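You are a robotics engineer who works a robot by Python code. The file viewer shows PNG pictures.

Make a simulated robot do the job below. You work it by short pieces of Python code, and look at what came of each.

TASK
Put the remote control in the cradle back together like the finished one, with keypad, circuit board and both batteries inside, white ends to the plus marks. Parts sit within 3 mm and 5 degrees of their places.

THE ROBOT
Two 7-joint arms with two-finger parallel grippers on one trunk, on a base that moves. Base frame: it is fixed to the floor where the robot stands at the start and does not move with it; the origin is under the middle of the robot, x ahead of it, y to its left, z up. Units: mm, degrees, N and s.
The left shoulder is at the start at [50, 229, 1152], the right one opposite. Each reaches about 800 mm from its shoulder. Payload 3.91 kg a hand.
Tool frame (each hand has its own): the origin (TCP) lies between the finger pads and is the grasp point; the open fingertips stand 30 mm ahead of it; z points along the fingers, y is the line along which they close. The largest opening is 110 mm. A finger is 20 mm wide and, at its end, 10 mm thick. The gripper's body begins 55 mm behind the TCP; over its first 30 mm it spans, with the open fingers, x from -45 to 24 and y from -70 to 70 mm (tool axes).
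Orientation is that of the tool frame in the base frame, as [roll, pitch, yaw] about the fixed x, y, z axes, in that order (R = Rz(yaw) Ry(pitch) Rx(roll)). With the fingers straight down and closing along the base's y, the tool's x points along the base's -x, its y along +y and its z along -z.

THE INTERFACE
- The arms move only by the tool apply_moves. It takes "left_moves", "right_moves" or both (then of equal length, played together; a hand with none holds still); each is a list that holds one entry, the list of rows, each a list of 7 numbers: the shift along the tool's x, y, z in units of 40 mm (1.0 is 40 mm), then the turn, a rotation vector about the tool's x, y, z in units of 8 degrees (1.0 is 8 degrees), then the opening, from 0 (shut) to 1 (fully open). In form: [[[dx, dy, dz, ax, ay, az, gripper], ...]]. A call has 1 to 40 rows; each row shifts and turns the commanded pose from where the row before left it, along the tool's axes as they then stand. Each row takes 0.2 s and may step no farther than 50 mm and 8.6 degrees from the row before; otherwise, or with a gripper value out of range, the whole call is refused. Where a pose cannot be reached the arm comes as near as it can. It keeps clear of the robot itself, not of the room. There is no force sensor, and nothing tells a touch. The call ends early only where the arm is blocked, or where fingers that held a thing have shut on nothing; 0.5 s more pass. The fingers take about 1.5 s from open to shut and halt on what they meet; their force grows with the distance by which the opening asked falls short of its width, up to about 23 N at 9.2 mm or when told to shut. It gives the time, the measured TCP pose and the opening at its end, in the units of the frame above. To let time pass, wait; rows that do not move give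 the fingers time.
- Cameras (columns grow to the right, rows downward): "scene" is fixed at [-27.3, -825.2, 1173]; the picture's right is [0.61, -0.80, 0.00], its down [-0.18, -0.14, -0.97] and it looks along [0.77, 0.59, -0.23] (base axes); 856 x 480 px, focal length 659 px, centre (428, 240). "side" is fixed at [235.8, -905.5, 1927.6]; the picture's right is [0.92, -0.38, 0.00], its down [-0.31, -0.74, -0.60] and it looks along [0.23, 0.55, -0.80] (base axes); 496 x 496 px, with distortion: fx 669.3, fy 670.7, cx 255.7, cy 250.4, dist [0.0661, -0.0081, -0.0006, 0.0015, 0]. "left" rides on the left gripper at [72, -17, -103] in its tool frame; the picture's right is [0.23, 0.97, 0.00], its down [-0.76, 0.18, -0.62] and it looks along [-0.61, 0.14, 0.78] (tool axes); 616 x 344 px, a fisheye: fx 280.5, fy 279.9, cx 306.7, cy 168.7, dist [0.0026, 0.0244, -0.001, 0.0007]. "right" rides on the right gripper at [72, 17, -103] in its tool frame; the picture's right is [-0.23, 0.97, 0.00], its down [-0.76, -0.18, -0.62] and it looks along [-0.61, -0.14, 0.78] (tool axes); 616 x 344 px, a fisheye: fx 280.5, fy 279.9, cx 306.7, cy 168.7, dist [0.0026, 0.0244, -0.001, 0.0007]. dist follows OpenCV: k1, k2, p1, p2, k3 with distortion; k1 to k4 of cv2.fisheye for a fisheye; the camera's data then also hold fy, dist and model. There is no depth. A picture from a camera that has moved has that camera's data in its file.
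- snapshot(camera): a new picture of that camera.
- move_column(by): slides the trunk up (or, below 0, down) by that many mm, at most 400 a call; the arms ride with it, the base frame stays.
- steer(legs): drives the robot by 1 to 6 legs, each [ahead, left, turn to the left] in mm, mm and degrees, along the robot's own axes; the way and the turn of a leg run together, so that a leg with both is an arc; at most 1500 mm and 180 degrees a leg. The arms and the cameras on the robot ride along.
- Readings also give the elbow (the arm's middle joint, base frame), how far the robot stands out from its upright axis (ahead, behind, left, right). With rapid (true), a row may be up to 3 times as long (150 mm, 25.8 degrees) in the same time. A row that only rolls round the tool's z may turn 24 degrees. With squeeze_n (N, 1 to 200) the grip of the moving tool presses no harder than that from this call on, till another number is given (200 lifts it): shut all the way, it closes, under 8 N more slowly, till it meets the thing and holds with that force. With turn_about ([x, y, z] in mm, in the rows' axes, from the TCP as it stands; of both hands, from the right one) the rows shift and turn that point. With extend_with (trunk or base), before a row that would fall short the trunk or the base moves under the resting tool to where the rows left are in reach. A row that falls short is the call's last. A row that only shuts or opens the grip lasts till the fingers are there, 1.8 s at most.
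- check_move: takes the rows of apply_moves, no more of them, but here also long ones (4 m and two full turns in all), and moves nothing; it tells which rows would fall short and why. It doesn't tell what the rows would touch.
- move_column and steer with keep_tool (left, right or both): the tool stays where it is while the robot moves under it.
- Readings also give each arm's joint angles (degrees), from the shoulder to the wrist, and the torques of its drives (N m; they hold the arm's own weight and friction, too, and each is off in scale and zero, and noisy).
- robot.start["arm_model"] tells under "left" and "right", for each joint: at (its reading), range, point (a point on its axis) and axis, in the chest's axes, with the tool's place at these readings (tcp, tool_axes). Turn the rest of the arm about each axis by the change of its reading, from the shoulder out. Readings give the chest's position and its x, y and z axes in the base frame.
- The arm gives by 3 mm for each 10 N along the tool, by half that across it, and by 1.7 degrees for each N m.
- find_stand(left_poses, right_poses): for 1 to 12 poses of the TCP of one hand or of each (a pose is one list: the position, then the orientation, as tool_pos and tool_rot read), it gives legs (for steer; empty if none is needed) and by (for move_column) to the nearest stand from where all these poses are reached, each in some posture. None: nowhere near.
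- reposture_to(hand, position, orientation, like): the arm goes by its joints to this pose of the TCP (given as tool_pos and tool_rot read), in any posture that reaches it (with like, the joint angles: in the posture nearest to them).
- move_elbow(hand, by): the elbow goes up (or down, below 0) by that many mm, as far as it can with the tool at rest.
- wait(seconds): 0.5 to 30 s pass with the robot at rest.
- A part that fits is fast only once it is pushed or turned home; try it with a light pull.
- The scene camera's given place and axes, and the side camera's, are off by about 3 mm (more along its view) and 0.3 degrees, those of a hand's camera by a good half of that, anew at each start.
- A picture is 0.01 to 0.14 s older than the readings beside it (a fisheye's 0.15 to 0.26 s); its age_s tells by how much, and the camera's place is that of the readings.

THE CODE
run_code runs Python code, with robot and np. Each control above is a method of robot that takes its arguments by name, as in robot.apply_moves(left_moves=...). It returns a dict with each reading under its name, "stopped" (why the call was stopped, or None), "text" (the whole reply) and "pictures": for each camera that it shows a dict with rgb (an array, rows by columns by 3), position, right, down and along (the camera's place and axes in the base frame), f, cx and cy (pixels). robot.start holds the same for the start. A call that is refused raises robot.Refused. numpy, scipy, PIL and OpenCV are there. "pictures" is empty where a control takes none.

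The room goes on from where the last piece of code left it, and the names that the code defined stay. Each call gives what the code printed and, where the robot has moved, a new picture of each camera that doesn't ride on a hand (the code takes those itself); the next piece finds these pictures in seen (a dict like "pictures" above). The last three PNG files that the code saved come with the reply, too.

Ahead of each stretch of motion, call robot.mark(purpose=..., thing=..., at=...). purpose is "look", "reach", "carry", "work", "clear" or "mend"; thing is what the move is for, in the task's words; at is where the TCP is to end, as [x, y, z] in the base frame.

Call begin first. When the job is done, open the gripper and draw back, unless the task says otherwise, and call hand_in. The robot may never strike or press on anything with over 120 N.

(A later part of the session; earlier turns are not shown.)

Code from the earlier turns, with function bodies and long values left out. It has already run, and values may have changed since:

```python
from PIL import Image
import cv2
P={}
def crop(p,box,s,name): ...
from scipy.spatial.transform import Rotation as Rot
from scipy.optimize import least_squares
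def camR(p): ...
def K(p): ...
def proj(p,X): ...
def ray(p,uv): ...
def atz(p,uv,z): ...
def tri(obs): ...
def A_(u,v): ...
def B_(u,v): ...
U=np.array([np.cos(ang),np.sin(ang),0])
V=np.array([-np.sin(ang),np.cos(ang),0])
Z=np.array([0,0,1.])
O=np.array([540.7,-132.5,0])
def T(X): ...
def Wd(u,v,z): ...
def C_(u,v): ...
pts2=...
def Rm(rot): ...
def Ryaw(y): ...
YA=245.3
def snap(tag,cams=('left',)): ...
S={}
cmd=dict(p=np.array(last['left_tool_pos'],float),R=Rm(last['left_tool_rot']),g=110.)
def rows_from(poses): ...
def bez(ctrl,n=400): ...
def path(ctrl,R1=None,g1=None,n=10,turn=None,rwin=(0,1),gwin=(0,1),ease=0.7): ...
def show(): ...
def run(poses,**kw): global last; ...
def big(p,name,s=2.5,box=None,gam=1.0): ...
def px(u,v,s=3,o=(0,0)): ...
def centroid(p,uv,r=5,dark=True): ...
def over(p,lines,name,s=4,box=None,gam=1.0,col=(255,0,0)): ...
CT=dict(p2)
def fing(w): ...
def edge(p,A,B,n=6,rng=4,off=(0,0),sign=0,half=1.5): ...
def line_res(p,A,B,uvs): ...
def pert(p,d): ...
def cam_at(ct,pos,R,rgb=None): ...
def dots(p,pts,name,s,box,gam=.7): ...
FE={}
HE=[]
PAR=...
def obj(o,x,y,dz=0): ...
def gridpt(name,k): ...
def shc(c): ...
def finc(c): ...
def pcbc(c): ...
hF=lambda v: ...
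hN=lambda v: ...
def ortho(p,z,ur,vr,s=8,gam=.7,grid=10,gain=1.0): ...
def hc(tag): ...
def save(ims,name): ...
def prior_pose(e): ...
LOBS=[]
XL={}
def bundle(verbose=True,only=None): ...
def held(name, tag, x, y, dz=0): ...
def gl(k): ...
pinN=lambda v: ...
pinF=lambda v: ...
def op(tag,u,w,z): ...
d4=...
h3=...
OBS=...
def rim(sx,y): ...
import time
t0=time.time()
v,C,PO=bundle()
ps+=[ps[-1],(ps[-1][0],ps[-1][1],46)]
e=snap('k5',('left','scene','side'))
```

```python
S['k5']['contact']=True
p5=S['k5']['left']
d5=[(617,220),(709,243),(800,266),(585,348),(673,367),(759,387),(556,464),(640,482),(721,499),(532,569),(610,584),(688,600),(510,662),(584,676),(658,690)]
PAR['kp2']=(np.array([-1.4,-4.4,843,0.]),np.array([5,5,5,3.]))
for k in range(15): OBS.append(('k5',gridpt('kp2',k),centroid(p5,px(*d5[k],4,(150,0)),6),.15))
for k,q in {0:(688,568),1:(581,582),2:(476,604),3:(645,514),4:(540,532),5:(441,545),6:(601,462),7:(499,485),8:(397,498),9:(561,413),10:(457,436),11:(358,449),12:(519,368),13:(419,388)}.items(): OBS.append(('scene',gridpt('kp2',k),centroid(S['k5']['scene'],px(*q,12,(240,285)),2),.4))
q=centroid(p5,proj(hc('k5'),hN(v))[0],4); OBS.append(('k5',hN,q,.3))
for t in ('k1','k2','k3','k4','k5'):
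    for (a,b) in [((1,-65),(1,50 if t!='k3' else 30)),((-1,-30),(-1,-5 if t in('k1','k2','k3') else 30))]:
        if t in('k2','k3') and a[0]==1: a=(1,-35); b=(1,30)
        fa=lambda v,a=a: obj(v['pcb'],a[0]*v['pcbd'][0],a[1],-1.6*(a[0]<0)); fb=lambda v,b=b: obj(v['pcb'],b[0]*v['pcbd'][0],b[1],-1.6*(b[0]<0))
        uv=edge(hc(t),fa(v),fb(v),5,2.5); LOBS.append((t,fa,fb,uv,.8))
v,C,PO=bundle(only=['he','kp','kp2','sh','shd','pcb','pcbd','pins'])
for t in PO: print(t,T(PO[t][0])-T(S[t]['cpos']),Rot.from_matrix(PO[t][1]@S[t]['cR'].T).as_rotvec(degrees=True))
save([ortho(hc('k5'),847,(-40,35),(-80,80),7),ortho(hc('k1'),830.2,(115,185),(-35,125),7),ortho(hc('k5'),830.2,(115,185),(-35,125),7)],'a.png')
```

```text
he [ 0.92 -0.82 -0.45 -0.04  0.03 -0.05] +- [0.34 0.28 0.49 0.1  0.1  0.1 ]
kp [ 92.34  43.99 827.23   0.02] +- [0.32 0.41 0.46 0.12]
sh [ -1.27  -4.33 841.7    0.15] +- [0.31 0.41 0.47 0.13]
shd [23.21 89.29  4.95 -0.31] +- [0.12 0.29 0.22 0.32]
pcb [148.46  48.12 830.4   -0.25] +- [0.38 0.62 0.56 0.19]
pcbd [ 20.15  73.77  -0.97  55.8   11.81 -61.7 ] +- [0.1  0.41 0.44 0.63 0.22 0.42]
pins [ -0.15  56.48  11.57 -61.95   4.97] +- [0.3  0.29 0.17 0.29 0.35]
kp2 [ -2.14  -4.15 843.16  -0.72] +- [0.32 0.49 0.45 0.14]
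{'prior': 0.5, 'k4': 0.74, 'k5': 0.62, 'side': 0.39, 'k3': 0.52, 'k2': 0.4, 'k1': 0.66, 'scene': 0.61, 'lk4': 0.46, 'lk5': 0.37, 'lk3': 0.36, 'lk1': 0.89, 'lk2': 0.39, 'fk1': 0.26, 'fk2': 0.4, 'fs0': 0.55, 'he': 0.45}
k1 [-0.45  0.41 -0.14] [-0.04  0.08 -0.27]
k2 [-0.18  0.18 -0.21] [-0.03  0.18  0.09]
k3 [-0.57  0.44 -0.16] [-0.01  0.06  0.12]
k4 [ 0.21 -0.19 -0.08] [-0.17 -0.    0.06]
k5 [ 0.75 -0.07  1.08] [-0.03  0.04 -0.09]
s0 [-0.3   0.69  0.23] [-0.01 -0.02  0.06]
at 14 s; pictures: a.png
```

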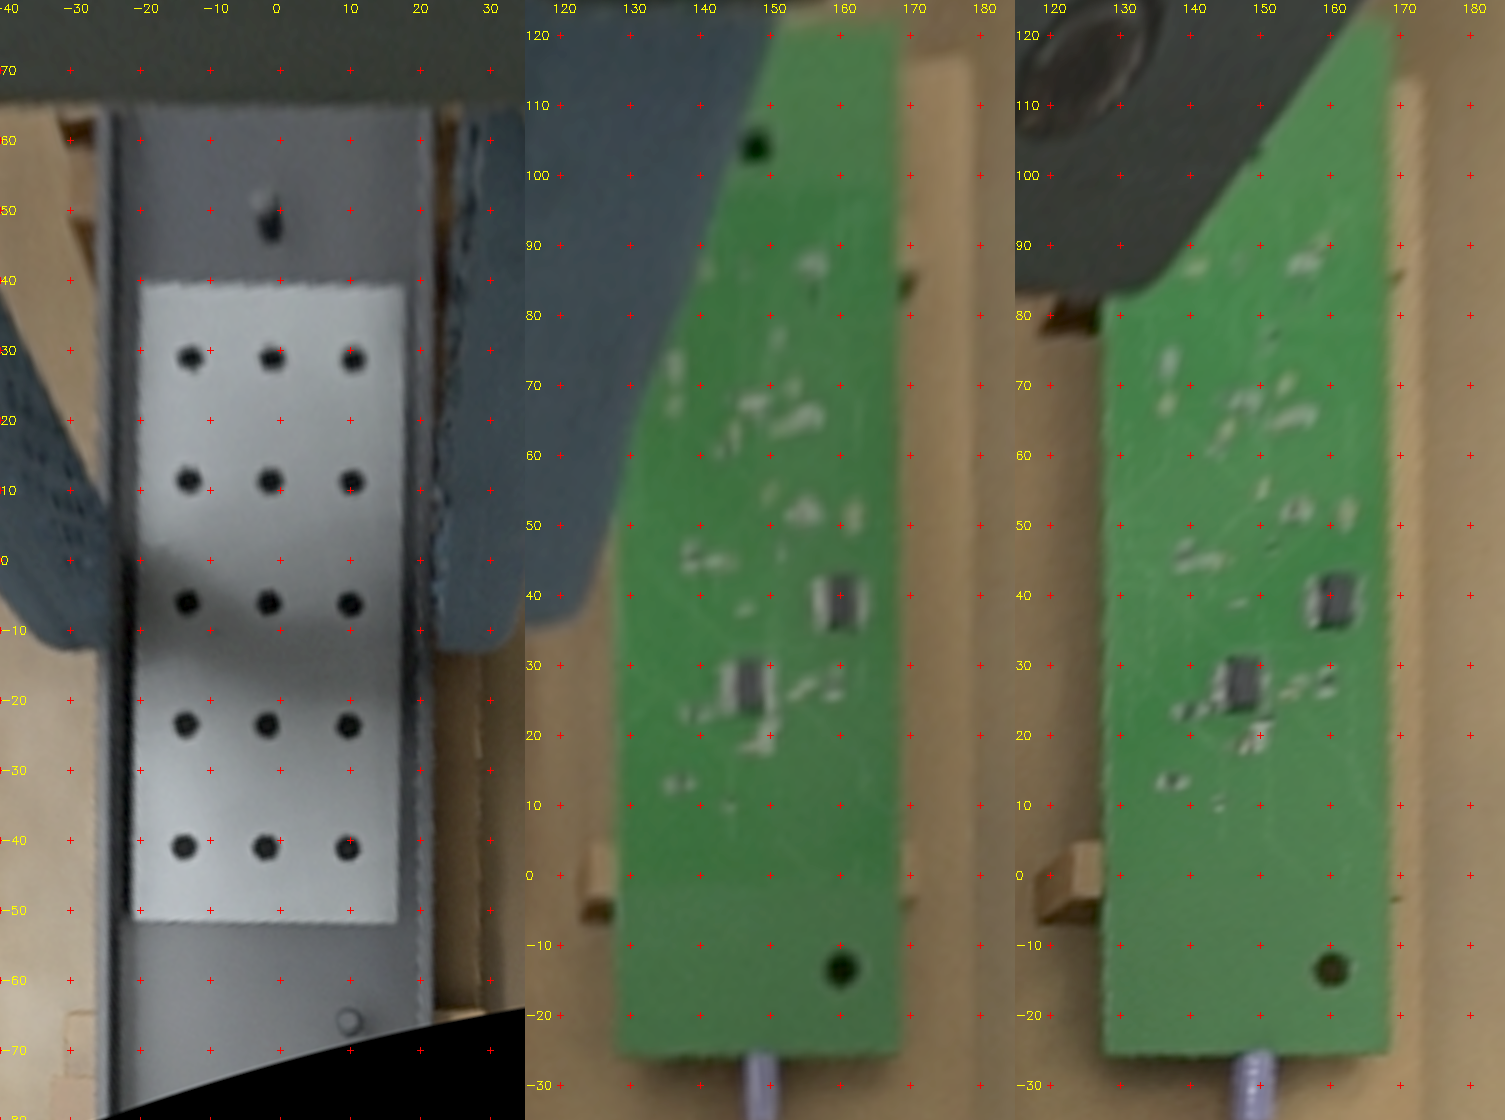

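```python
robot.mark(purpose='reach',thing='circuit board',at=list(Wd(148.8,45,857.8)))
ps=path([Wd(-1.65,-4.1,915),Wd(148.8,45,925),Wd(148.8,45,857.8)],Ryaw(YA-.25),50,n=11,gwin=(.1,.5))
ps+=[ps[-1],(ps[-1][0],ps[-1][1],0)]
run(ps,squeeze_n=7)
e=snap('p1',('left','scene','side')); big(e['left'],'a.png',4,(150,0,500,240),.8); big(e['scene'],'b.png',12,(325,275,415,340),.8)
```

```text
t 17.8 stopped None | T meas [149.39  46.14 858.7 ] cmd [148.8  45.  857.8] rot [179.8, -0.1, -114.9] w 40.6
  j [82.4, 89.4, -101.0, 85.2, -88.4, 71.5, -67.9] tq [6.14, 1.34, 5.58, 0.12, -0.02, -0.04, 0.0] elbow [-122.14  135.12 1145.6 ] chest [20.3, -239.2, 1151.1]
at 18 s; pictures: scene, side, a.png, b.png
```

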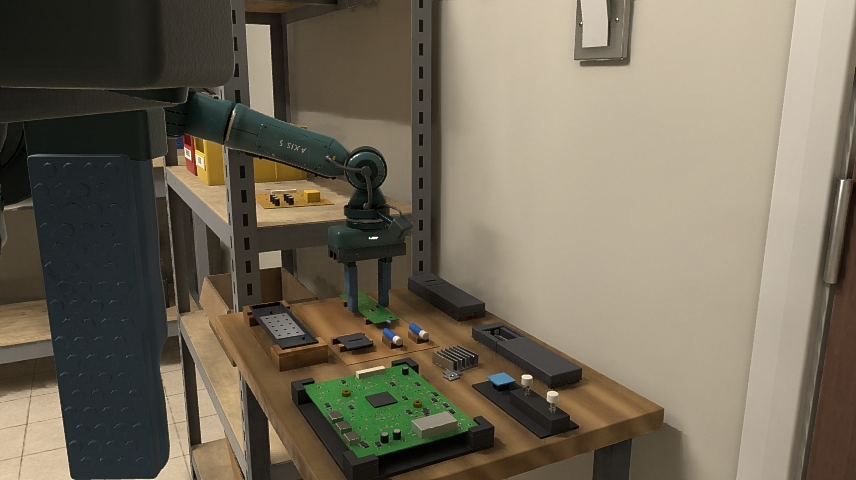

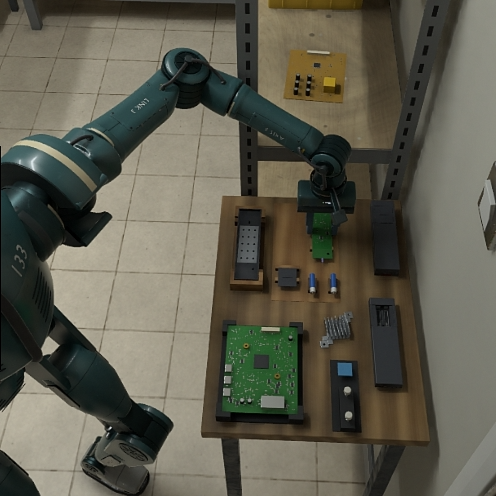

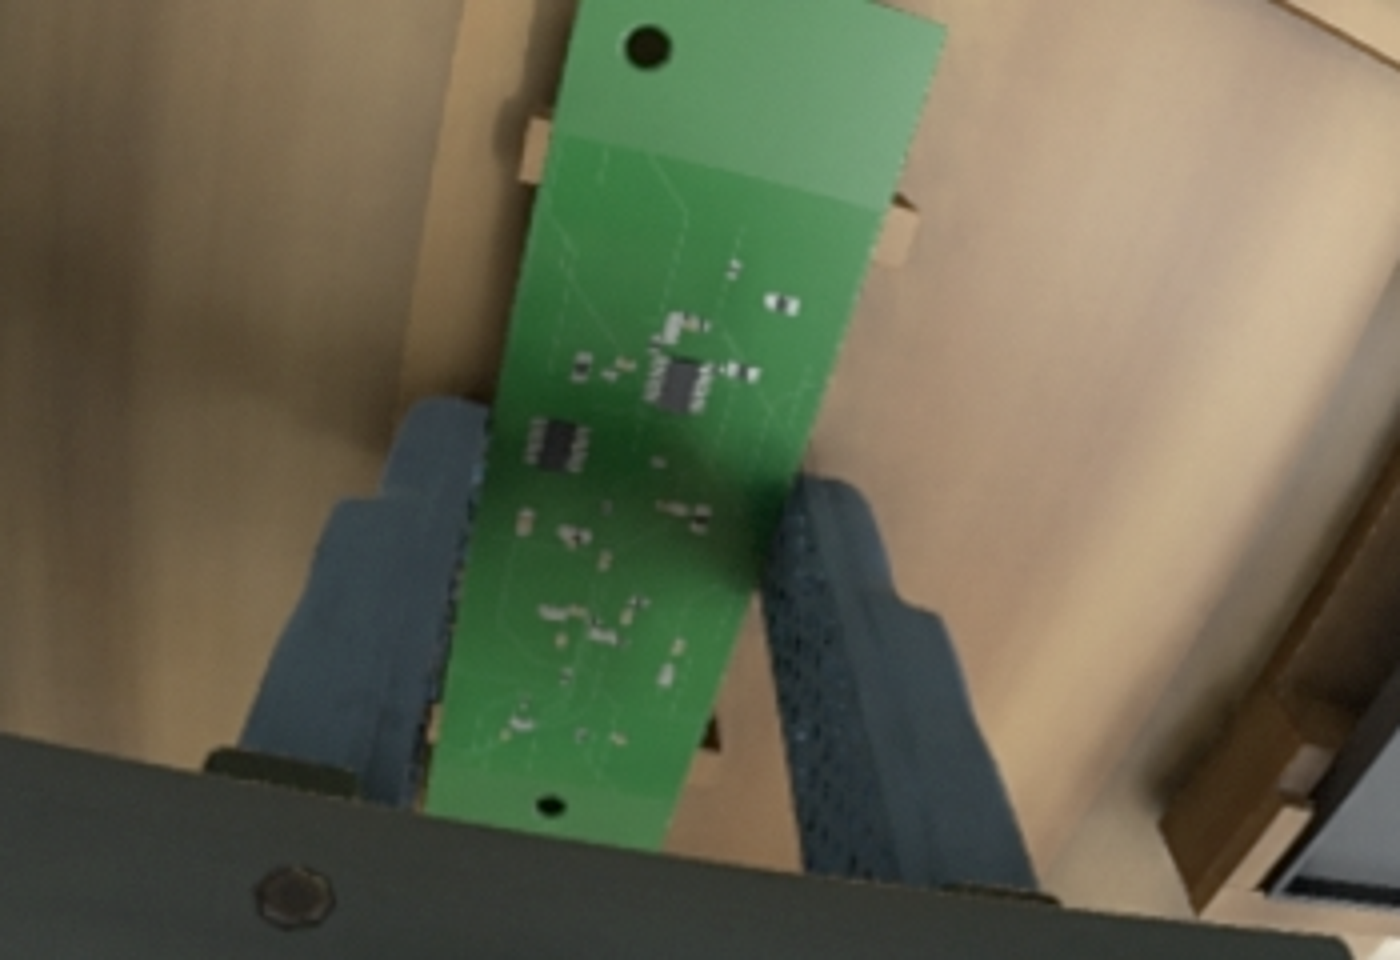

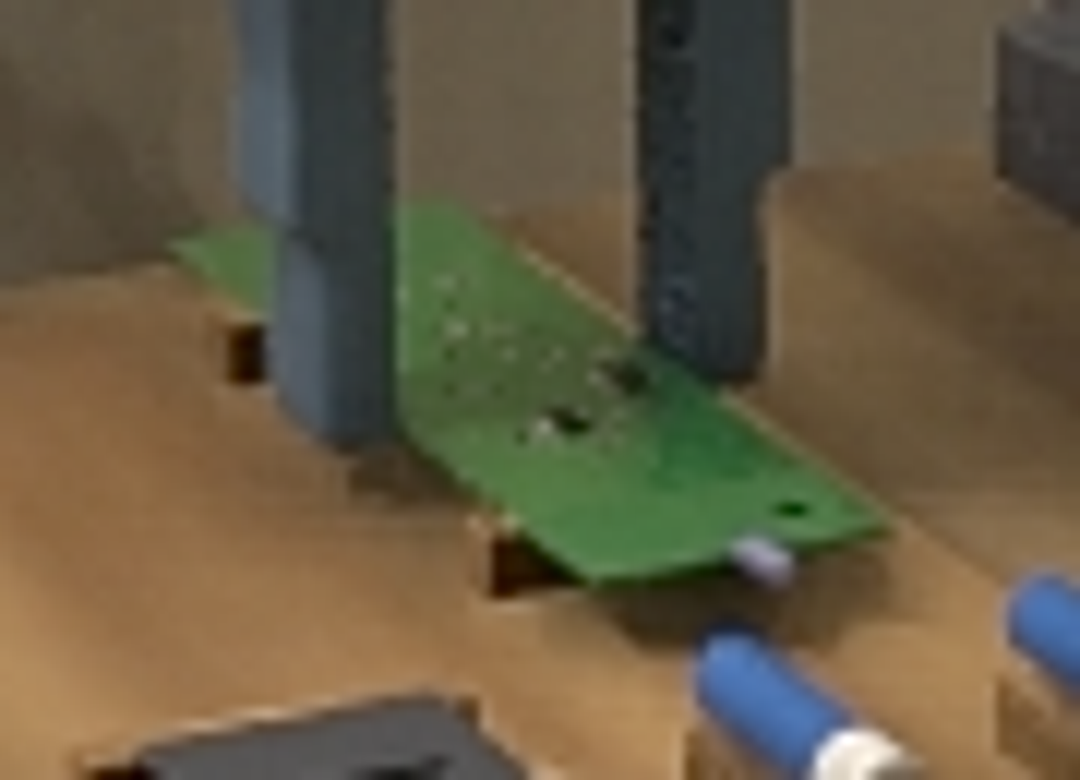

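```python
def inhand(uv,dz):
    d=ray(C['ct'],uv); X=C['ct']['position']+d*(dz-C['ct']['position'][2])/d[2]; return np.array([-X[1],-X[0],-X[2]])
pp1=S['p1']['left']; qN=centroid(pp1,px(648,48,4,(150,0)),8); qF=centroid(pp1,px(551,805,4,(150,0)),4)
a,b=inhand(qN,27.7),inhand(qF,27.7); print(a,b,b-a)
pN=T(atz(hc('k5'),px(664,23,4,(150,0)),846.7)); pF=T(atz(hc('k5'),px(565,777,4,(150,0)),846.7)); print(pN,pF,pF-pN)
tg=((pN-a)+(pF-b))/2; dy=np.degrees(np.arctan2(*(pF-pN)[1::-1])-np.arctan2(*(b-a)[1::-1])); print(tg,dy)
robot.mark(purpose='carry',thing='circuit board',at=list(Wd(tg[0],tg[1],878.6)))
run(path([Wd(148.8,45,915),Wd(tg[0],tg[1],925),Wd(tg[0],tg[1],881)],Ryaw(YA+np.clip(dy,-.4,.4)),0,n=11))
e=snap('p2',('left','scene','side')); big(e['left'],'a.png',4,(150,0,500,240),.8); big(e['scene'],'b.png',12,(240,285,340,370),.8)
```

```text
[ 11.98 -59.06 -27.7 ] [  0.08  58.49 -27.7 ] [-11.91 117.56   0.  ]
[  9.81 -66.17 846.7 ] [ -2.41  50.62 846.7 ] [-12.22 116.79   0.  ]
[ -2.33  -7.49 874.4 ] 0.18774103183666516
t 20.4 stopped None | T meas [ -2.43  -7.39 881.2 ] cmd [ -2.33  -7.49 881.  ] rot [179.9, 0.0, -114.4] w 40.7
  j [86.0, 110.5, -104.0, 125.4, -99.3, 74.9, -47.0] tq [1.6, 0.02, 5.01, 0.86, 0.04, -0.07, 0.04] elbow [-226.77  174.51 1149.2 ] chest [19.7, -239.7, 1151.0]
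at 20 s; pictures: scene, side, a.png, b.png
```

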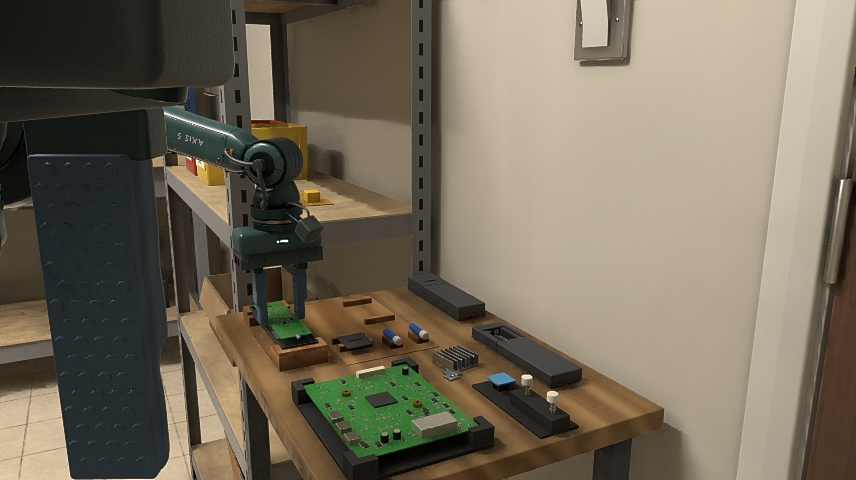

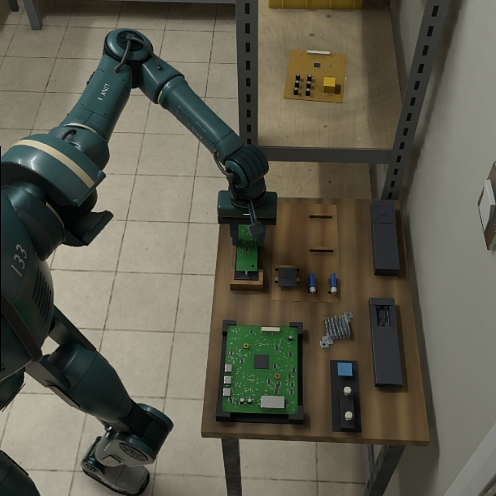

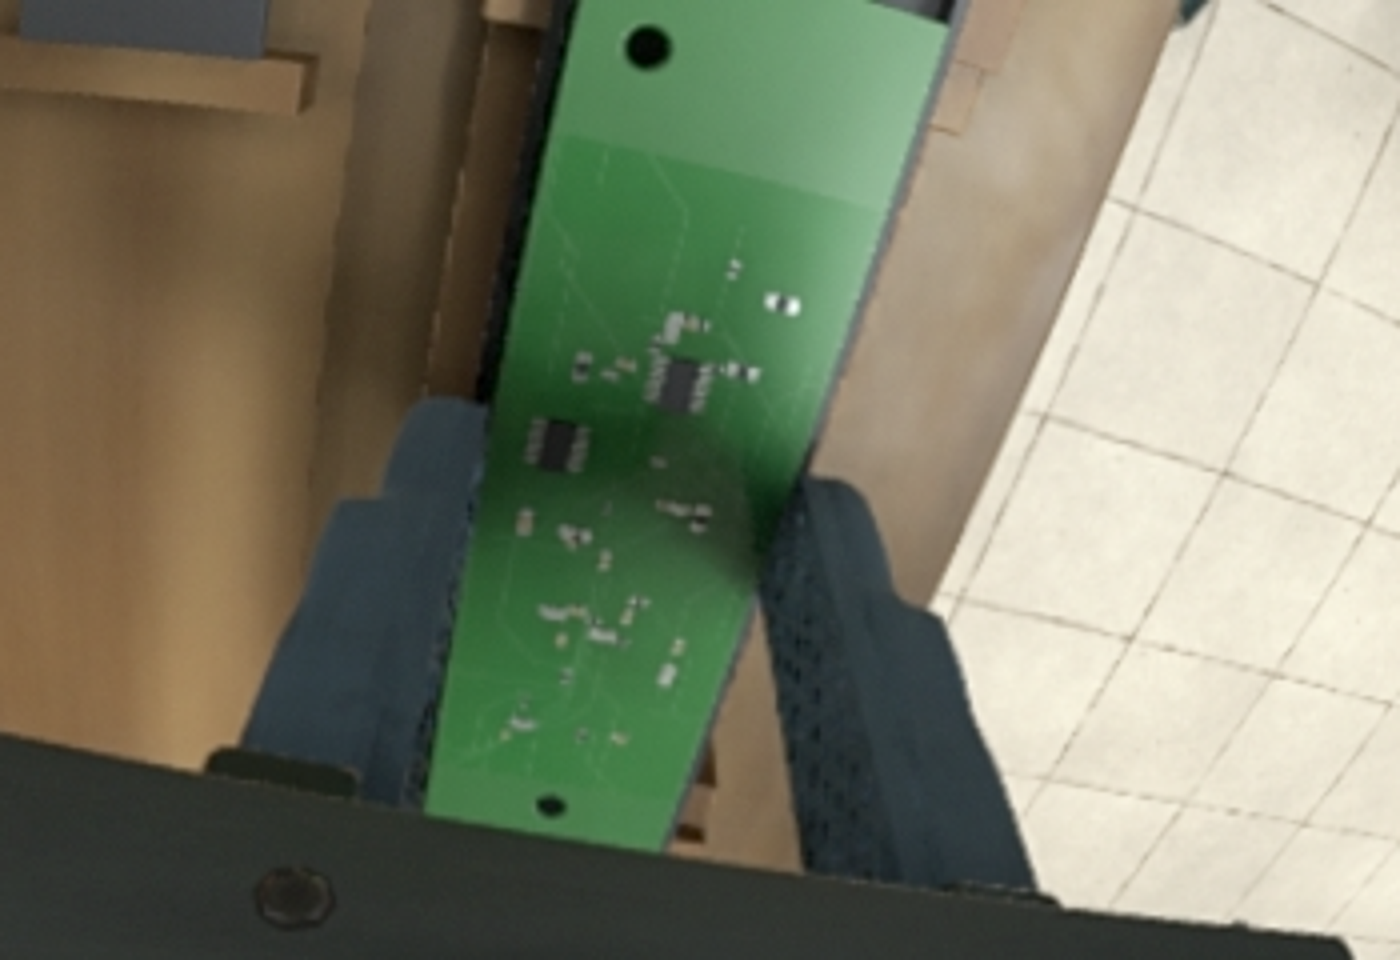

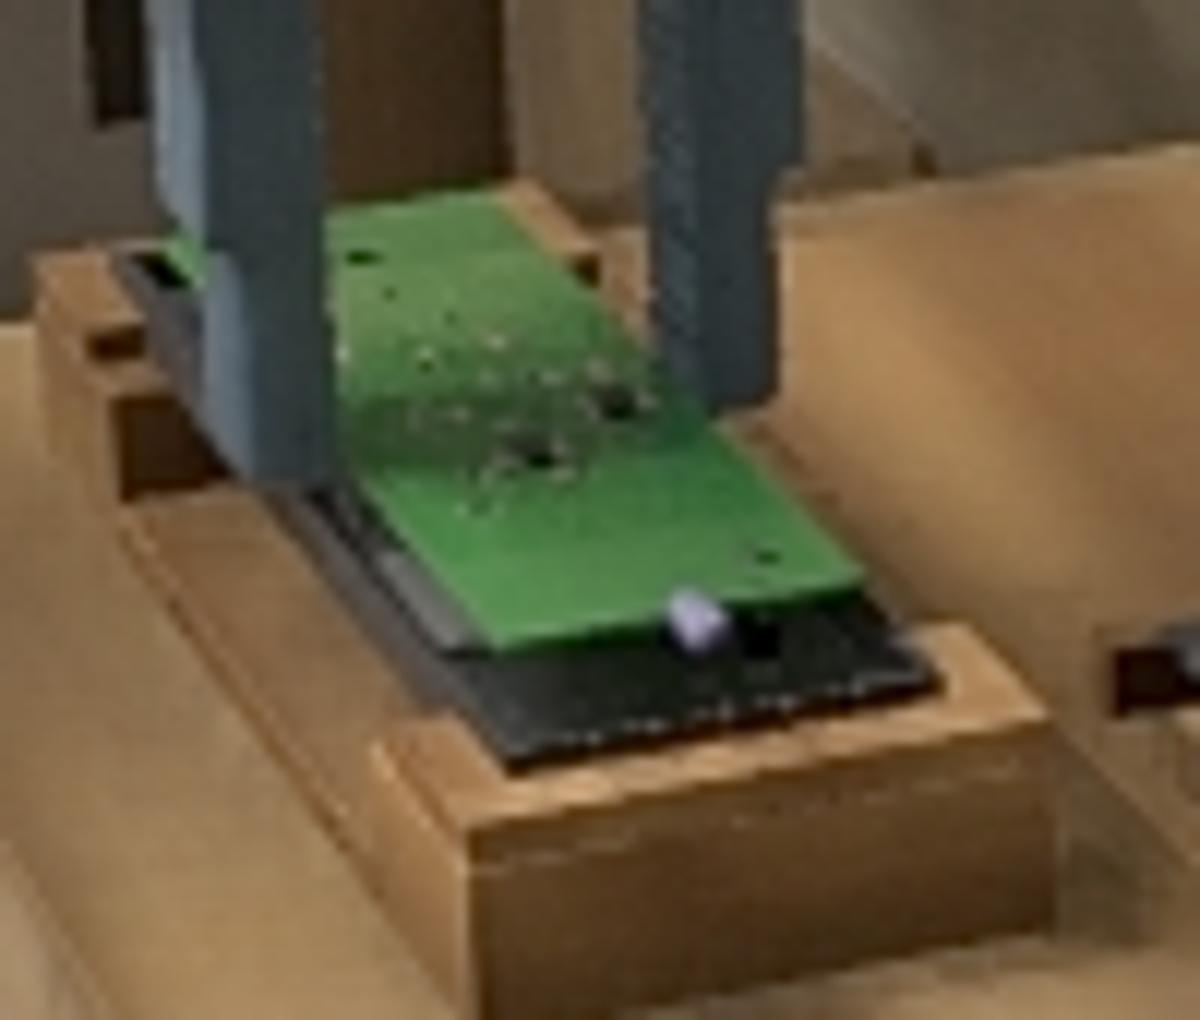

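```python
def register(ref,tag,feats,win=13,verbose=True):
    a=hc(ref); e=S[tag]; p0,R0=prior_pose(e)[:2]; b=cam_at(C['ct'],p0,R0,e['left']['rgb'])
    ga=cv2.cvtColor(a['rgb'],cv2.COLOR_RGB2GRAY); gb=cv2.cvtColor(b['rgb'],cv2.COLOR_RGB2GRAY)
    def hp(g):
        l=np.log(g.astype(np.float32)+10); return np.clip(128+150*(cv2.GaussianBlur(l,(0,0),.7)-cv2.GaussianBlur(l,(0,0),3)),0,255).astype(np.uint8)
    qa=np.float32([f[0] for f in feats]); X=np.array([atz(a,f[0],f[1]) for f in feats]); qb=proj(b,X).astype(np.float32)
    qb,st,er=cv2.calcOpticalFlowPyrLK(hp(ga),hp(gb),qa,qb,winSize=(win,win),maxLevel=0,flags=cv2.OPTFLOW_USE_INITIAL_FLOW,criteria=(3,60,.001)); ok=st[:,0]>0
    sd=np.array([.7,.7,.5,.15,.15,.2])
    def po(d): return p0+d[:3],Rot.from_rotvec(d[3:],degrees=True).as_matrix()@R0
    def res(d): return np.r_[d/sd,((proj(cam_at(C['ct'],*po(d)),X)-qb)[ok]/.2).ravel()]
    s=least_squares(res,np.zeros(6),loss='cauchy',f_scale=1.5); pp=po(s.x)
    if verbose: print('res',np.round(res(s.x)[6:].reshape(-1,2)*.2,2).tolist()); print('pose',T(pp[0]),'minus cmd',T(pp[0])-T(e['cpos']),Rot.from_matrix(pp[1]@e['cR'].T).as_rotvec(degrees=True))
    C[tag]=cam_at(C['ct'],*pp,e['left']['rgb']); PO[tag]=pp; return pp
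g=cv2.cvtColor(p5['rgb'],cv2.COLOR_RGB2GRAY); F5=[]
for box,z,n in (((0,8,240,175),826,14),((425,40,510,210),0,12)):
    m=np.zeros_like(g); m[box[1]:box[3],box[0]:box[2]]=255
    F5+=[(q[0],z) for q in cv2.goodFeaturesToTrack(g,n,.01,8,mask=m) if q[0][0]>12 and not (q[0][0]<40 and q[0][1]<70)]
F5+=[(px(*q,4,(150,0)),z) for q,z in (((990,126),839),((1005,62),839),((712,845),844),((727,792),839))]
pp=register('k5','p2',F5)
tow=lambda pp,h: T(pp[0]+pp[1]@np.array([-h[1],-h[0],-h[2]]))
pq=S['p2']['left']; a,b=inhand(centroid(pq,qN,8),27.5),inhand(centroid(pq,qF,4),27.5)
print(tow(pp,a),pN,tow(pp,b),pF)
print('scene',proj(C['scene'],Wd(*tow(pp,a))),px(767,555,12,(240,285)),proj(C['scene'],Wd(*tow(pp,b))),px(361,257,12,(240,285)))
print('scene pins',proj(C['scene'],Wd(*pN)),px(761,622,12,(240,285)),proj(C['scene'],Wd(*pF)),px(373,308,12,(240,285)))
big(pq,'a.png',24,(298,0,326,26),.35); big(p5,'b.png',24,(276,178,306,206),.8); dots(p5,[np.array(f[0]) for f in F5],'c.png',2.5,(0,0,616,260))
```

```text
res [[-0.7, -16.93], [0.47, 0.09], [7.34, 2.16], [0.28, 2.16], [-6.98, 10.54], [-5.47, -25.11], [-1.4, -0.45], [-1.94, 0.63], [-0.85, -0.64], [-3.64, -7.43], [10.51, 49.52], [0.05, -0.13], [1.12, 0.53], [3.37, 1.36], [0.0, -0.11], [-0.06, 0.08], [0.04, 0.05], [0.01, -0.08], [-0.09, -0.06], [-0.14, 0.02], [0.12, 0.0], [-0.07, -0.11], [0.25, 0.08], [0.36, 0.04], [-0.14, -0.01], [0.06, 0.04], [6.16, 3.49], [-0.78, -0.08], [-0.05, 1.07]]
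pose [ -2.78  -6.58 881.99] minus cmd [-0.45  0.91  0.99] [ 0.11  0.2  -0.14]
[  9.15 -65.65 854.43] [  9.81 -66.17 846.7 ] [ -2.83  51.71 854.51] [ -2.41  50.62 846.7 ]
scene [[302.05 330.1 ]] (303.4583333333333, 330.7916666666667) [[269.74 305.32]] (269.625, 305.9583333333333)
scene pins [[302.9  335.66]] (302.9583333333333, 336.375) [[270.5  310.56]] (270.625, 310.2083333333333)
at 20 s; pictures: a.png, b.png, c.png
```

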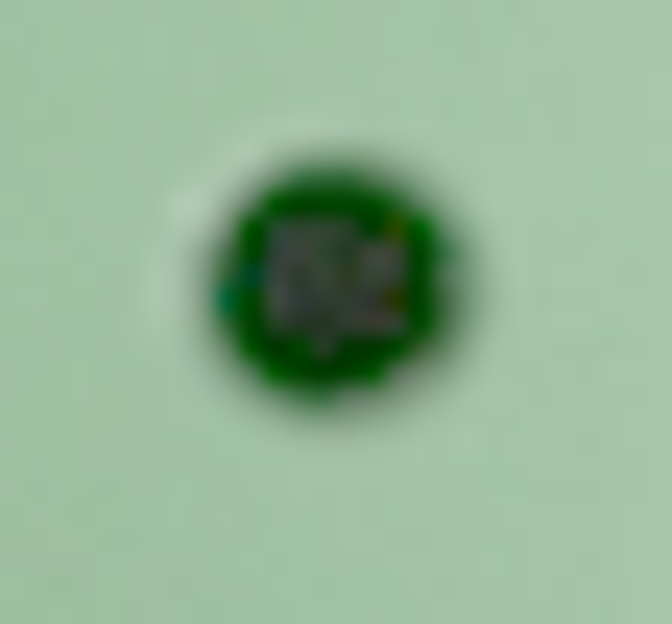

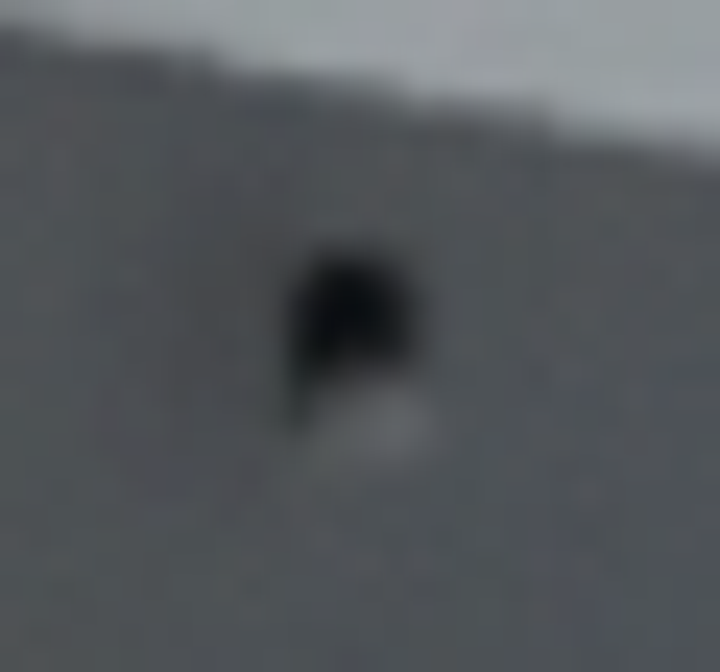

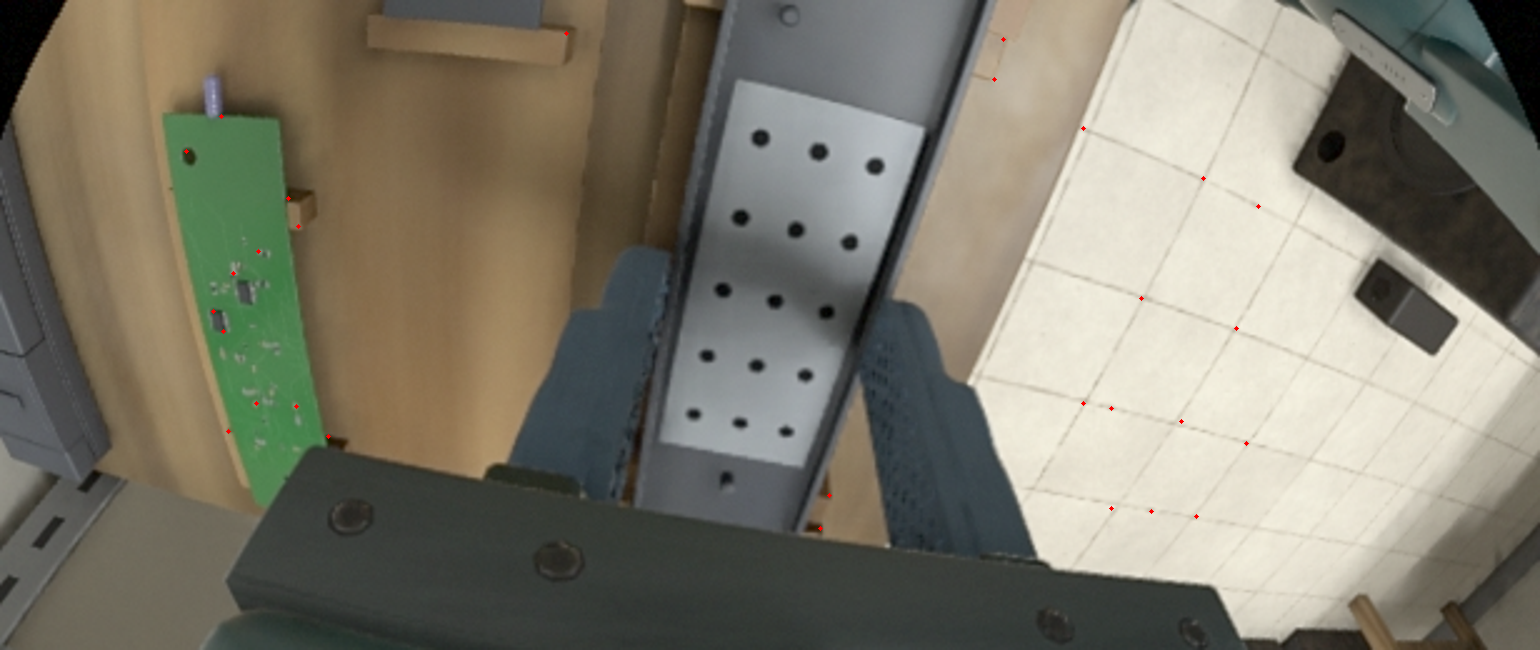

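```python
f25=lambda u,w,z:(px(u,w,2.5),z)
F5=[f25(369,16,828),f25(368,47,828),f25(565,65,828),f25(568,31,828),f25(384,15,830),f25(541,26,830),f25(312,192,822),f25(305,229,828),f25(342,440,822),f25(78,482,845),f25(107,450,820),f25(32,354,845),f25(20,394,847),f25(686,5,839),f25(994,79,839),f25(820,528,842),
f25(1203,178,0),f25(1141,298,0),f25(1236,328,0),f25(1083,403,0),f25(1172,420,0),f25(1246,443,0),f25(1111,508,0),f25(1187,516,0),f25(1315,357,0)]
pp=register('k5','p2',F5,win=11)
print(tow(pp,a),pN,tow(pp,b),pF)
pF2=T(atz(hc('k5'),px(372,428,24,(276,178)),846.7)); print(pF2)
save([ortho(hc(t),840,(-45,105),(-75,70),6,grid=10) for t in ('k5','p2')],'a.png')
for t in ('k5','p2'):
    for sx,y0,y1 in ((-1,-55,-15),(-1,15,40),(1,-55,-20)):
        uv=edge(hc(t),Wd(-2+sx*23.6,y0,847),Wd(-2+sx*23.6,y1,847),5,1.8); print(t,sx,y0,np.array([T(atz(hc(t),q,847))[0] for q in uv]))
```

```text
res [[-0.11, 0.03], [-0.23, -0.13], [0.12, -0.06], [0.19, -0.04], [0.06, 0.03], [-0.1, 0.13], [0.04, -0.17], [1.41, -1.21], [-0.53, -0.34], [0.46, -0.02], [-0.04, 0.16], [-0.04, 0.17], [-0.06, 0.05], [-0.15, 0.96], [0.08, 0.27], [0.02, -0.43], [0.03, -0.0], [0.01, 0.01], [-0.01, 0.16], [0.16, -0.07], [0.01, -0.07], [0.15, 0.07], [0.01, 0.03], [-0.09, 0.04], [-0.1, 0.01]]
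pose [ -1.97  -6.73 882.79] minus cmd [0.36 0.77 1.79] [ 0.06  0.23 -0.18]
[  9.91 -65.83 855.28] [  9.81 -66.17 846.7 ] [ -1.99  51.54 855.25] [ -2.41  50.62 846.7 ]
[ -2.76  51.94 846.7 ]
k5 -1 -55 [-24.72 -24.71 -24.69 -24.67 -24.64]
k5 -1 15 [-24.52 -24.51 -24.55 -24.47 -24.45]
k5 1 -55 [21.65 21.7  21.8  21.6  21.7 ]
p2 -1 -55 [-24.75 -24.68 -24.77 -26.22 -26.35]
p2 -1 15 [-26.45 -26.06 -26.   -26.01 -26.37]
p2 1 -55 [21.65 21.75 21.65 21.5  21.39]
at 20 s; pictures: a.png
```

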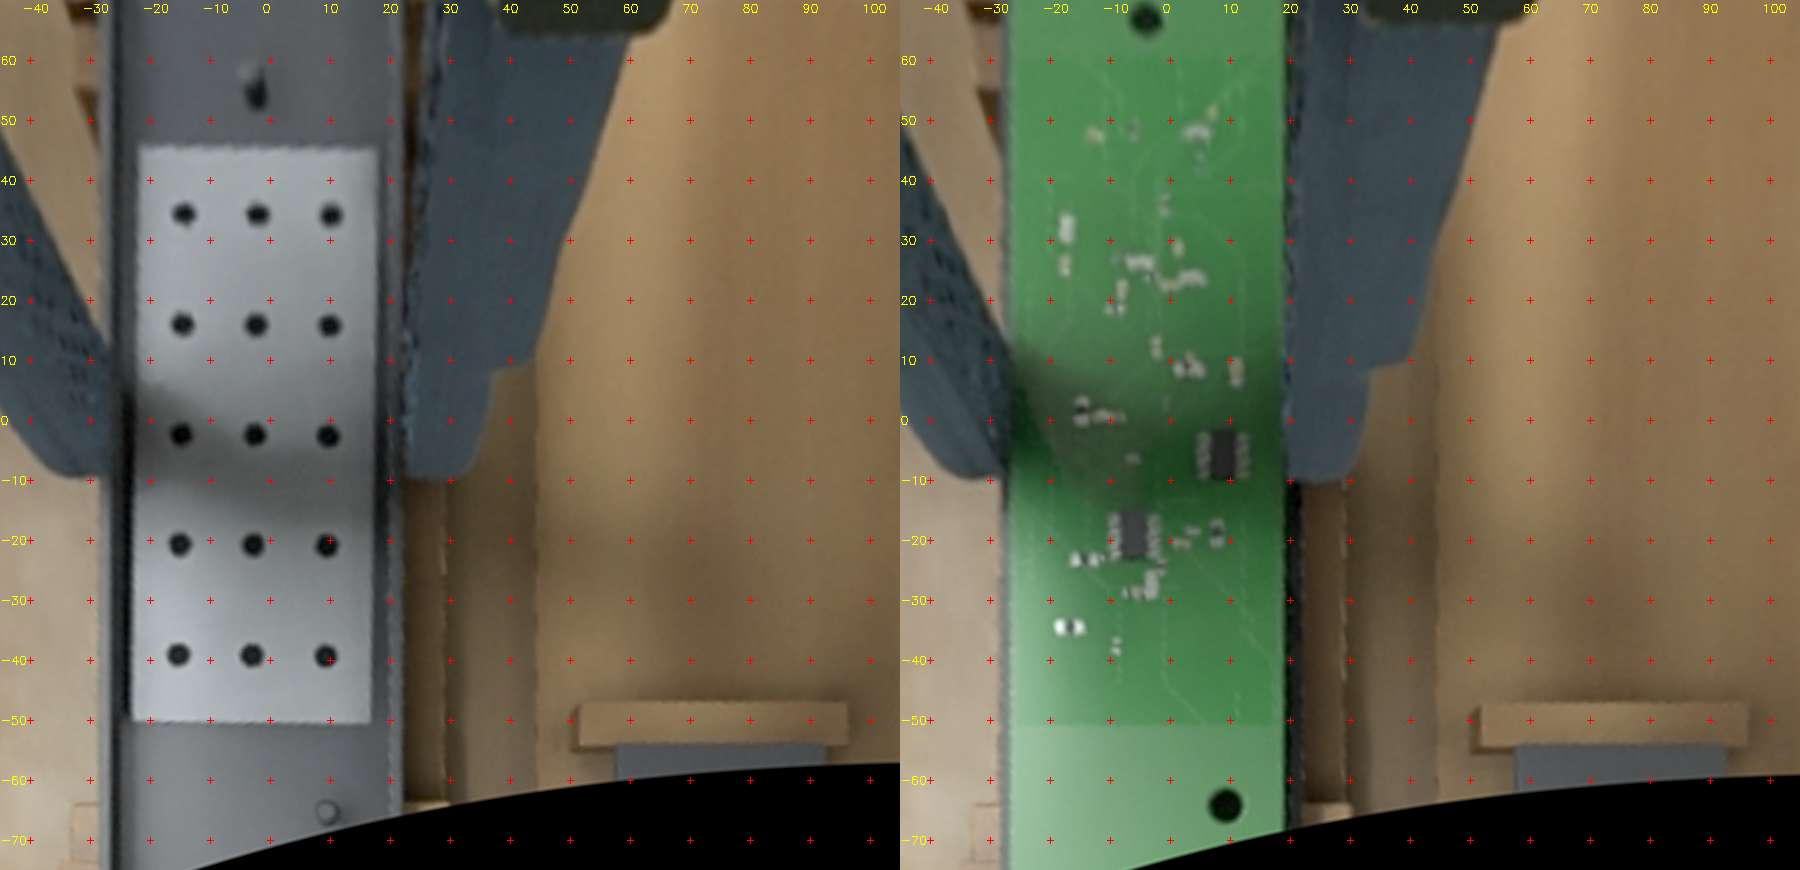

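```python
keep=(C['k4'],PO['k4']); print('k4 bundle',T(PO['k4'][0]))
register('k5','k4',F5+[f25(189,157,830),f25(164,114,830),f25(246,292,831),f25(219,321,831),f25(790,14,847)],win=11); C['k4'],PO['k4']=keep
e2=snap('p2b',('left','scene'))
register('k5','p2b',F5,win=11)
for t in ('k4','k5','p2','p2b'):
    g=S[t]['scene']['rgb'].astype(float).mean(2); sub=g[232:250,270:295]; w=np.clip(sub-120,0,None); yy,xx=np.mgrid[232:250,270:295]
    print(t,(w*xx).sum()/w.sum(),(w*yy).sum()/w.sum(),S[t]['left']['age_s'],S[t]['scene']['age_s'])
print(np.abs(S['p2']['left']['rgb'].astype(float)-S['p2b']['left']['rgb']).mean())
```

```text
k4 bundle [ -1.09  -4.69 881.92]
res [[-0.0, -0.01], [-0.02, 0.07], [-0.07, -0.43], [0.24, 0.01], [-0.17, -0.09], [-1.0, 0.08], [0.01, 0.05], [0.03, -0.11], [-0.32, -0.49], [0.44, -0.16], [-0.03, 0.07], [-0.04, 0.13], [0.06, 0.05], [-0.04, 0.03], [0.22, 0.19], [-0.11, -0.62], [-0.03, 0.04], [-0.03, 0.04], [-0.03, 0.16], [0.22, -0.02], [-0.1, -0.16], [0.15, -0.03], [0.06, 0.01], [-0.34, 0.08], [0.0, 0.02], [-0.16, 0.02], [0.16, 0.19], [-0.04, -0.14], [0.1, 0.2], [1.28, -0.11]]
pose [ -0.84  -4.4  882.4 ] minus cmd [0.46 0.1  0.4 ] [-0.06  0.18  0.02]
res [[-0.1, -0.06], [-0.2, -0.02], [0.13, -0.02], [0.19, -0.01], [0.05, -0.05], [-0.16, 0.15], [-0.0, -0.17], [1.4, -1.18], [-0.55, -0.32], [0.5, -0.02], [-0.03, 0.12], [-0.07, 0.17], [-0.0, 0.06], [-0.13, 0.96], [0.06, 0.27], [0.06, -0.39], [0.02, -0.02], [0.01, 0.01], [-0.01, 0.17], [0.16, -0.06], [0.02, -0.07], [0.15, 0.07], [0.02, 0.04], [-0.08, 0.02], [-0.15, 0.02]]
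pose [ -1.98  -6.75 882.79] minus cmd [0.35 0.74 1.79] [ 0.07  0.22 -0.17]
k4 283.29478222090086 239.70343392299685 0.2 0.1
k5 283.130417007359 242.61760697737807 0.216 0.082
p2 282.6534395166827 240.6865302759852 0.208 0.108
p2b 282.65001372495203 240.6874828438101 0.208 0.108
1.5108413872948756
at 20 s; pictures: none, as the robot has not moved
```

```python
t_=T(cmd['p'])+[-.1,-.25,-2.7]
robot.mark(purpose='carry',thing='circuit board',at=list(Wd(*t_)))
ps=path([Wd(*t_)],None,0,n=2); ps+=[ps[-1],(ps[-1][0],ps[-1][1],47)]
run(ps)
e=snap('p3',('left','scene','side')); big(e['left'],'a.png',4,(150,0,500,240),.8); big(e['scene'],'b.png',12,(240,285,340,370),.8)
```

```text
t 21.5 stopped None | T meas [ -1.98  -7.18 877.7 ] cmd [ -2.43  -7.74 878.3 ] rot [180.0, 0.0, -114.3] w 46.9
  j [85.8, 110.3, -104.3, 125.4, -99.5, 74.4, -46.7] tq [1.93, 1.01, 4.99, 1.1, 0.0, -0.06, 0.0] elbow [-226.84  173.7  1154.  ] chest [19.6, -239.7, 1151.0]
at 22 s; pictures: scene, side, a.png, b.png
```

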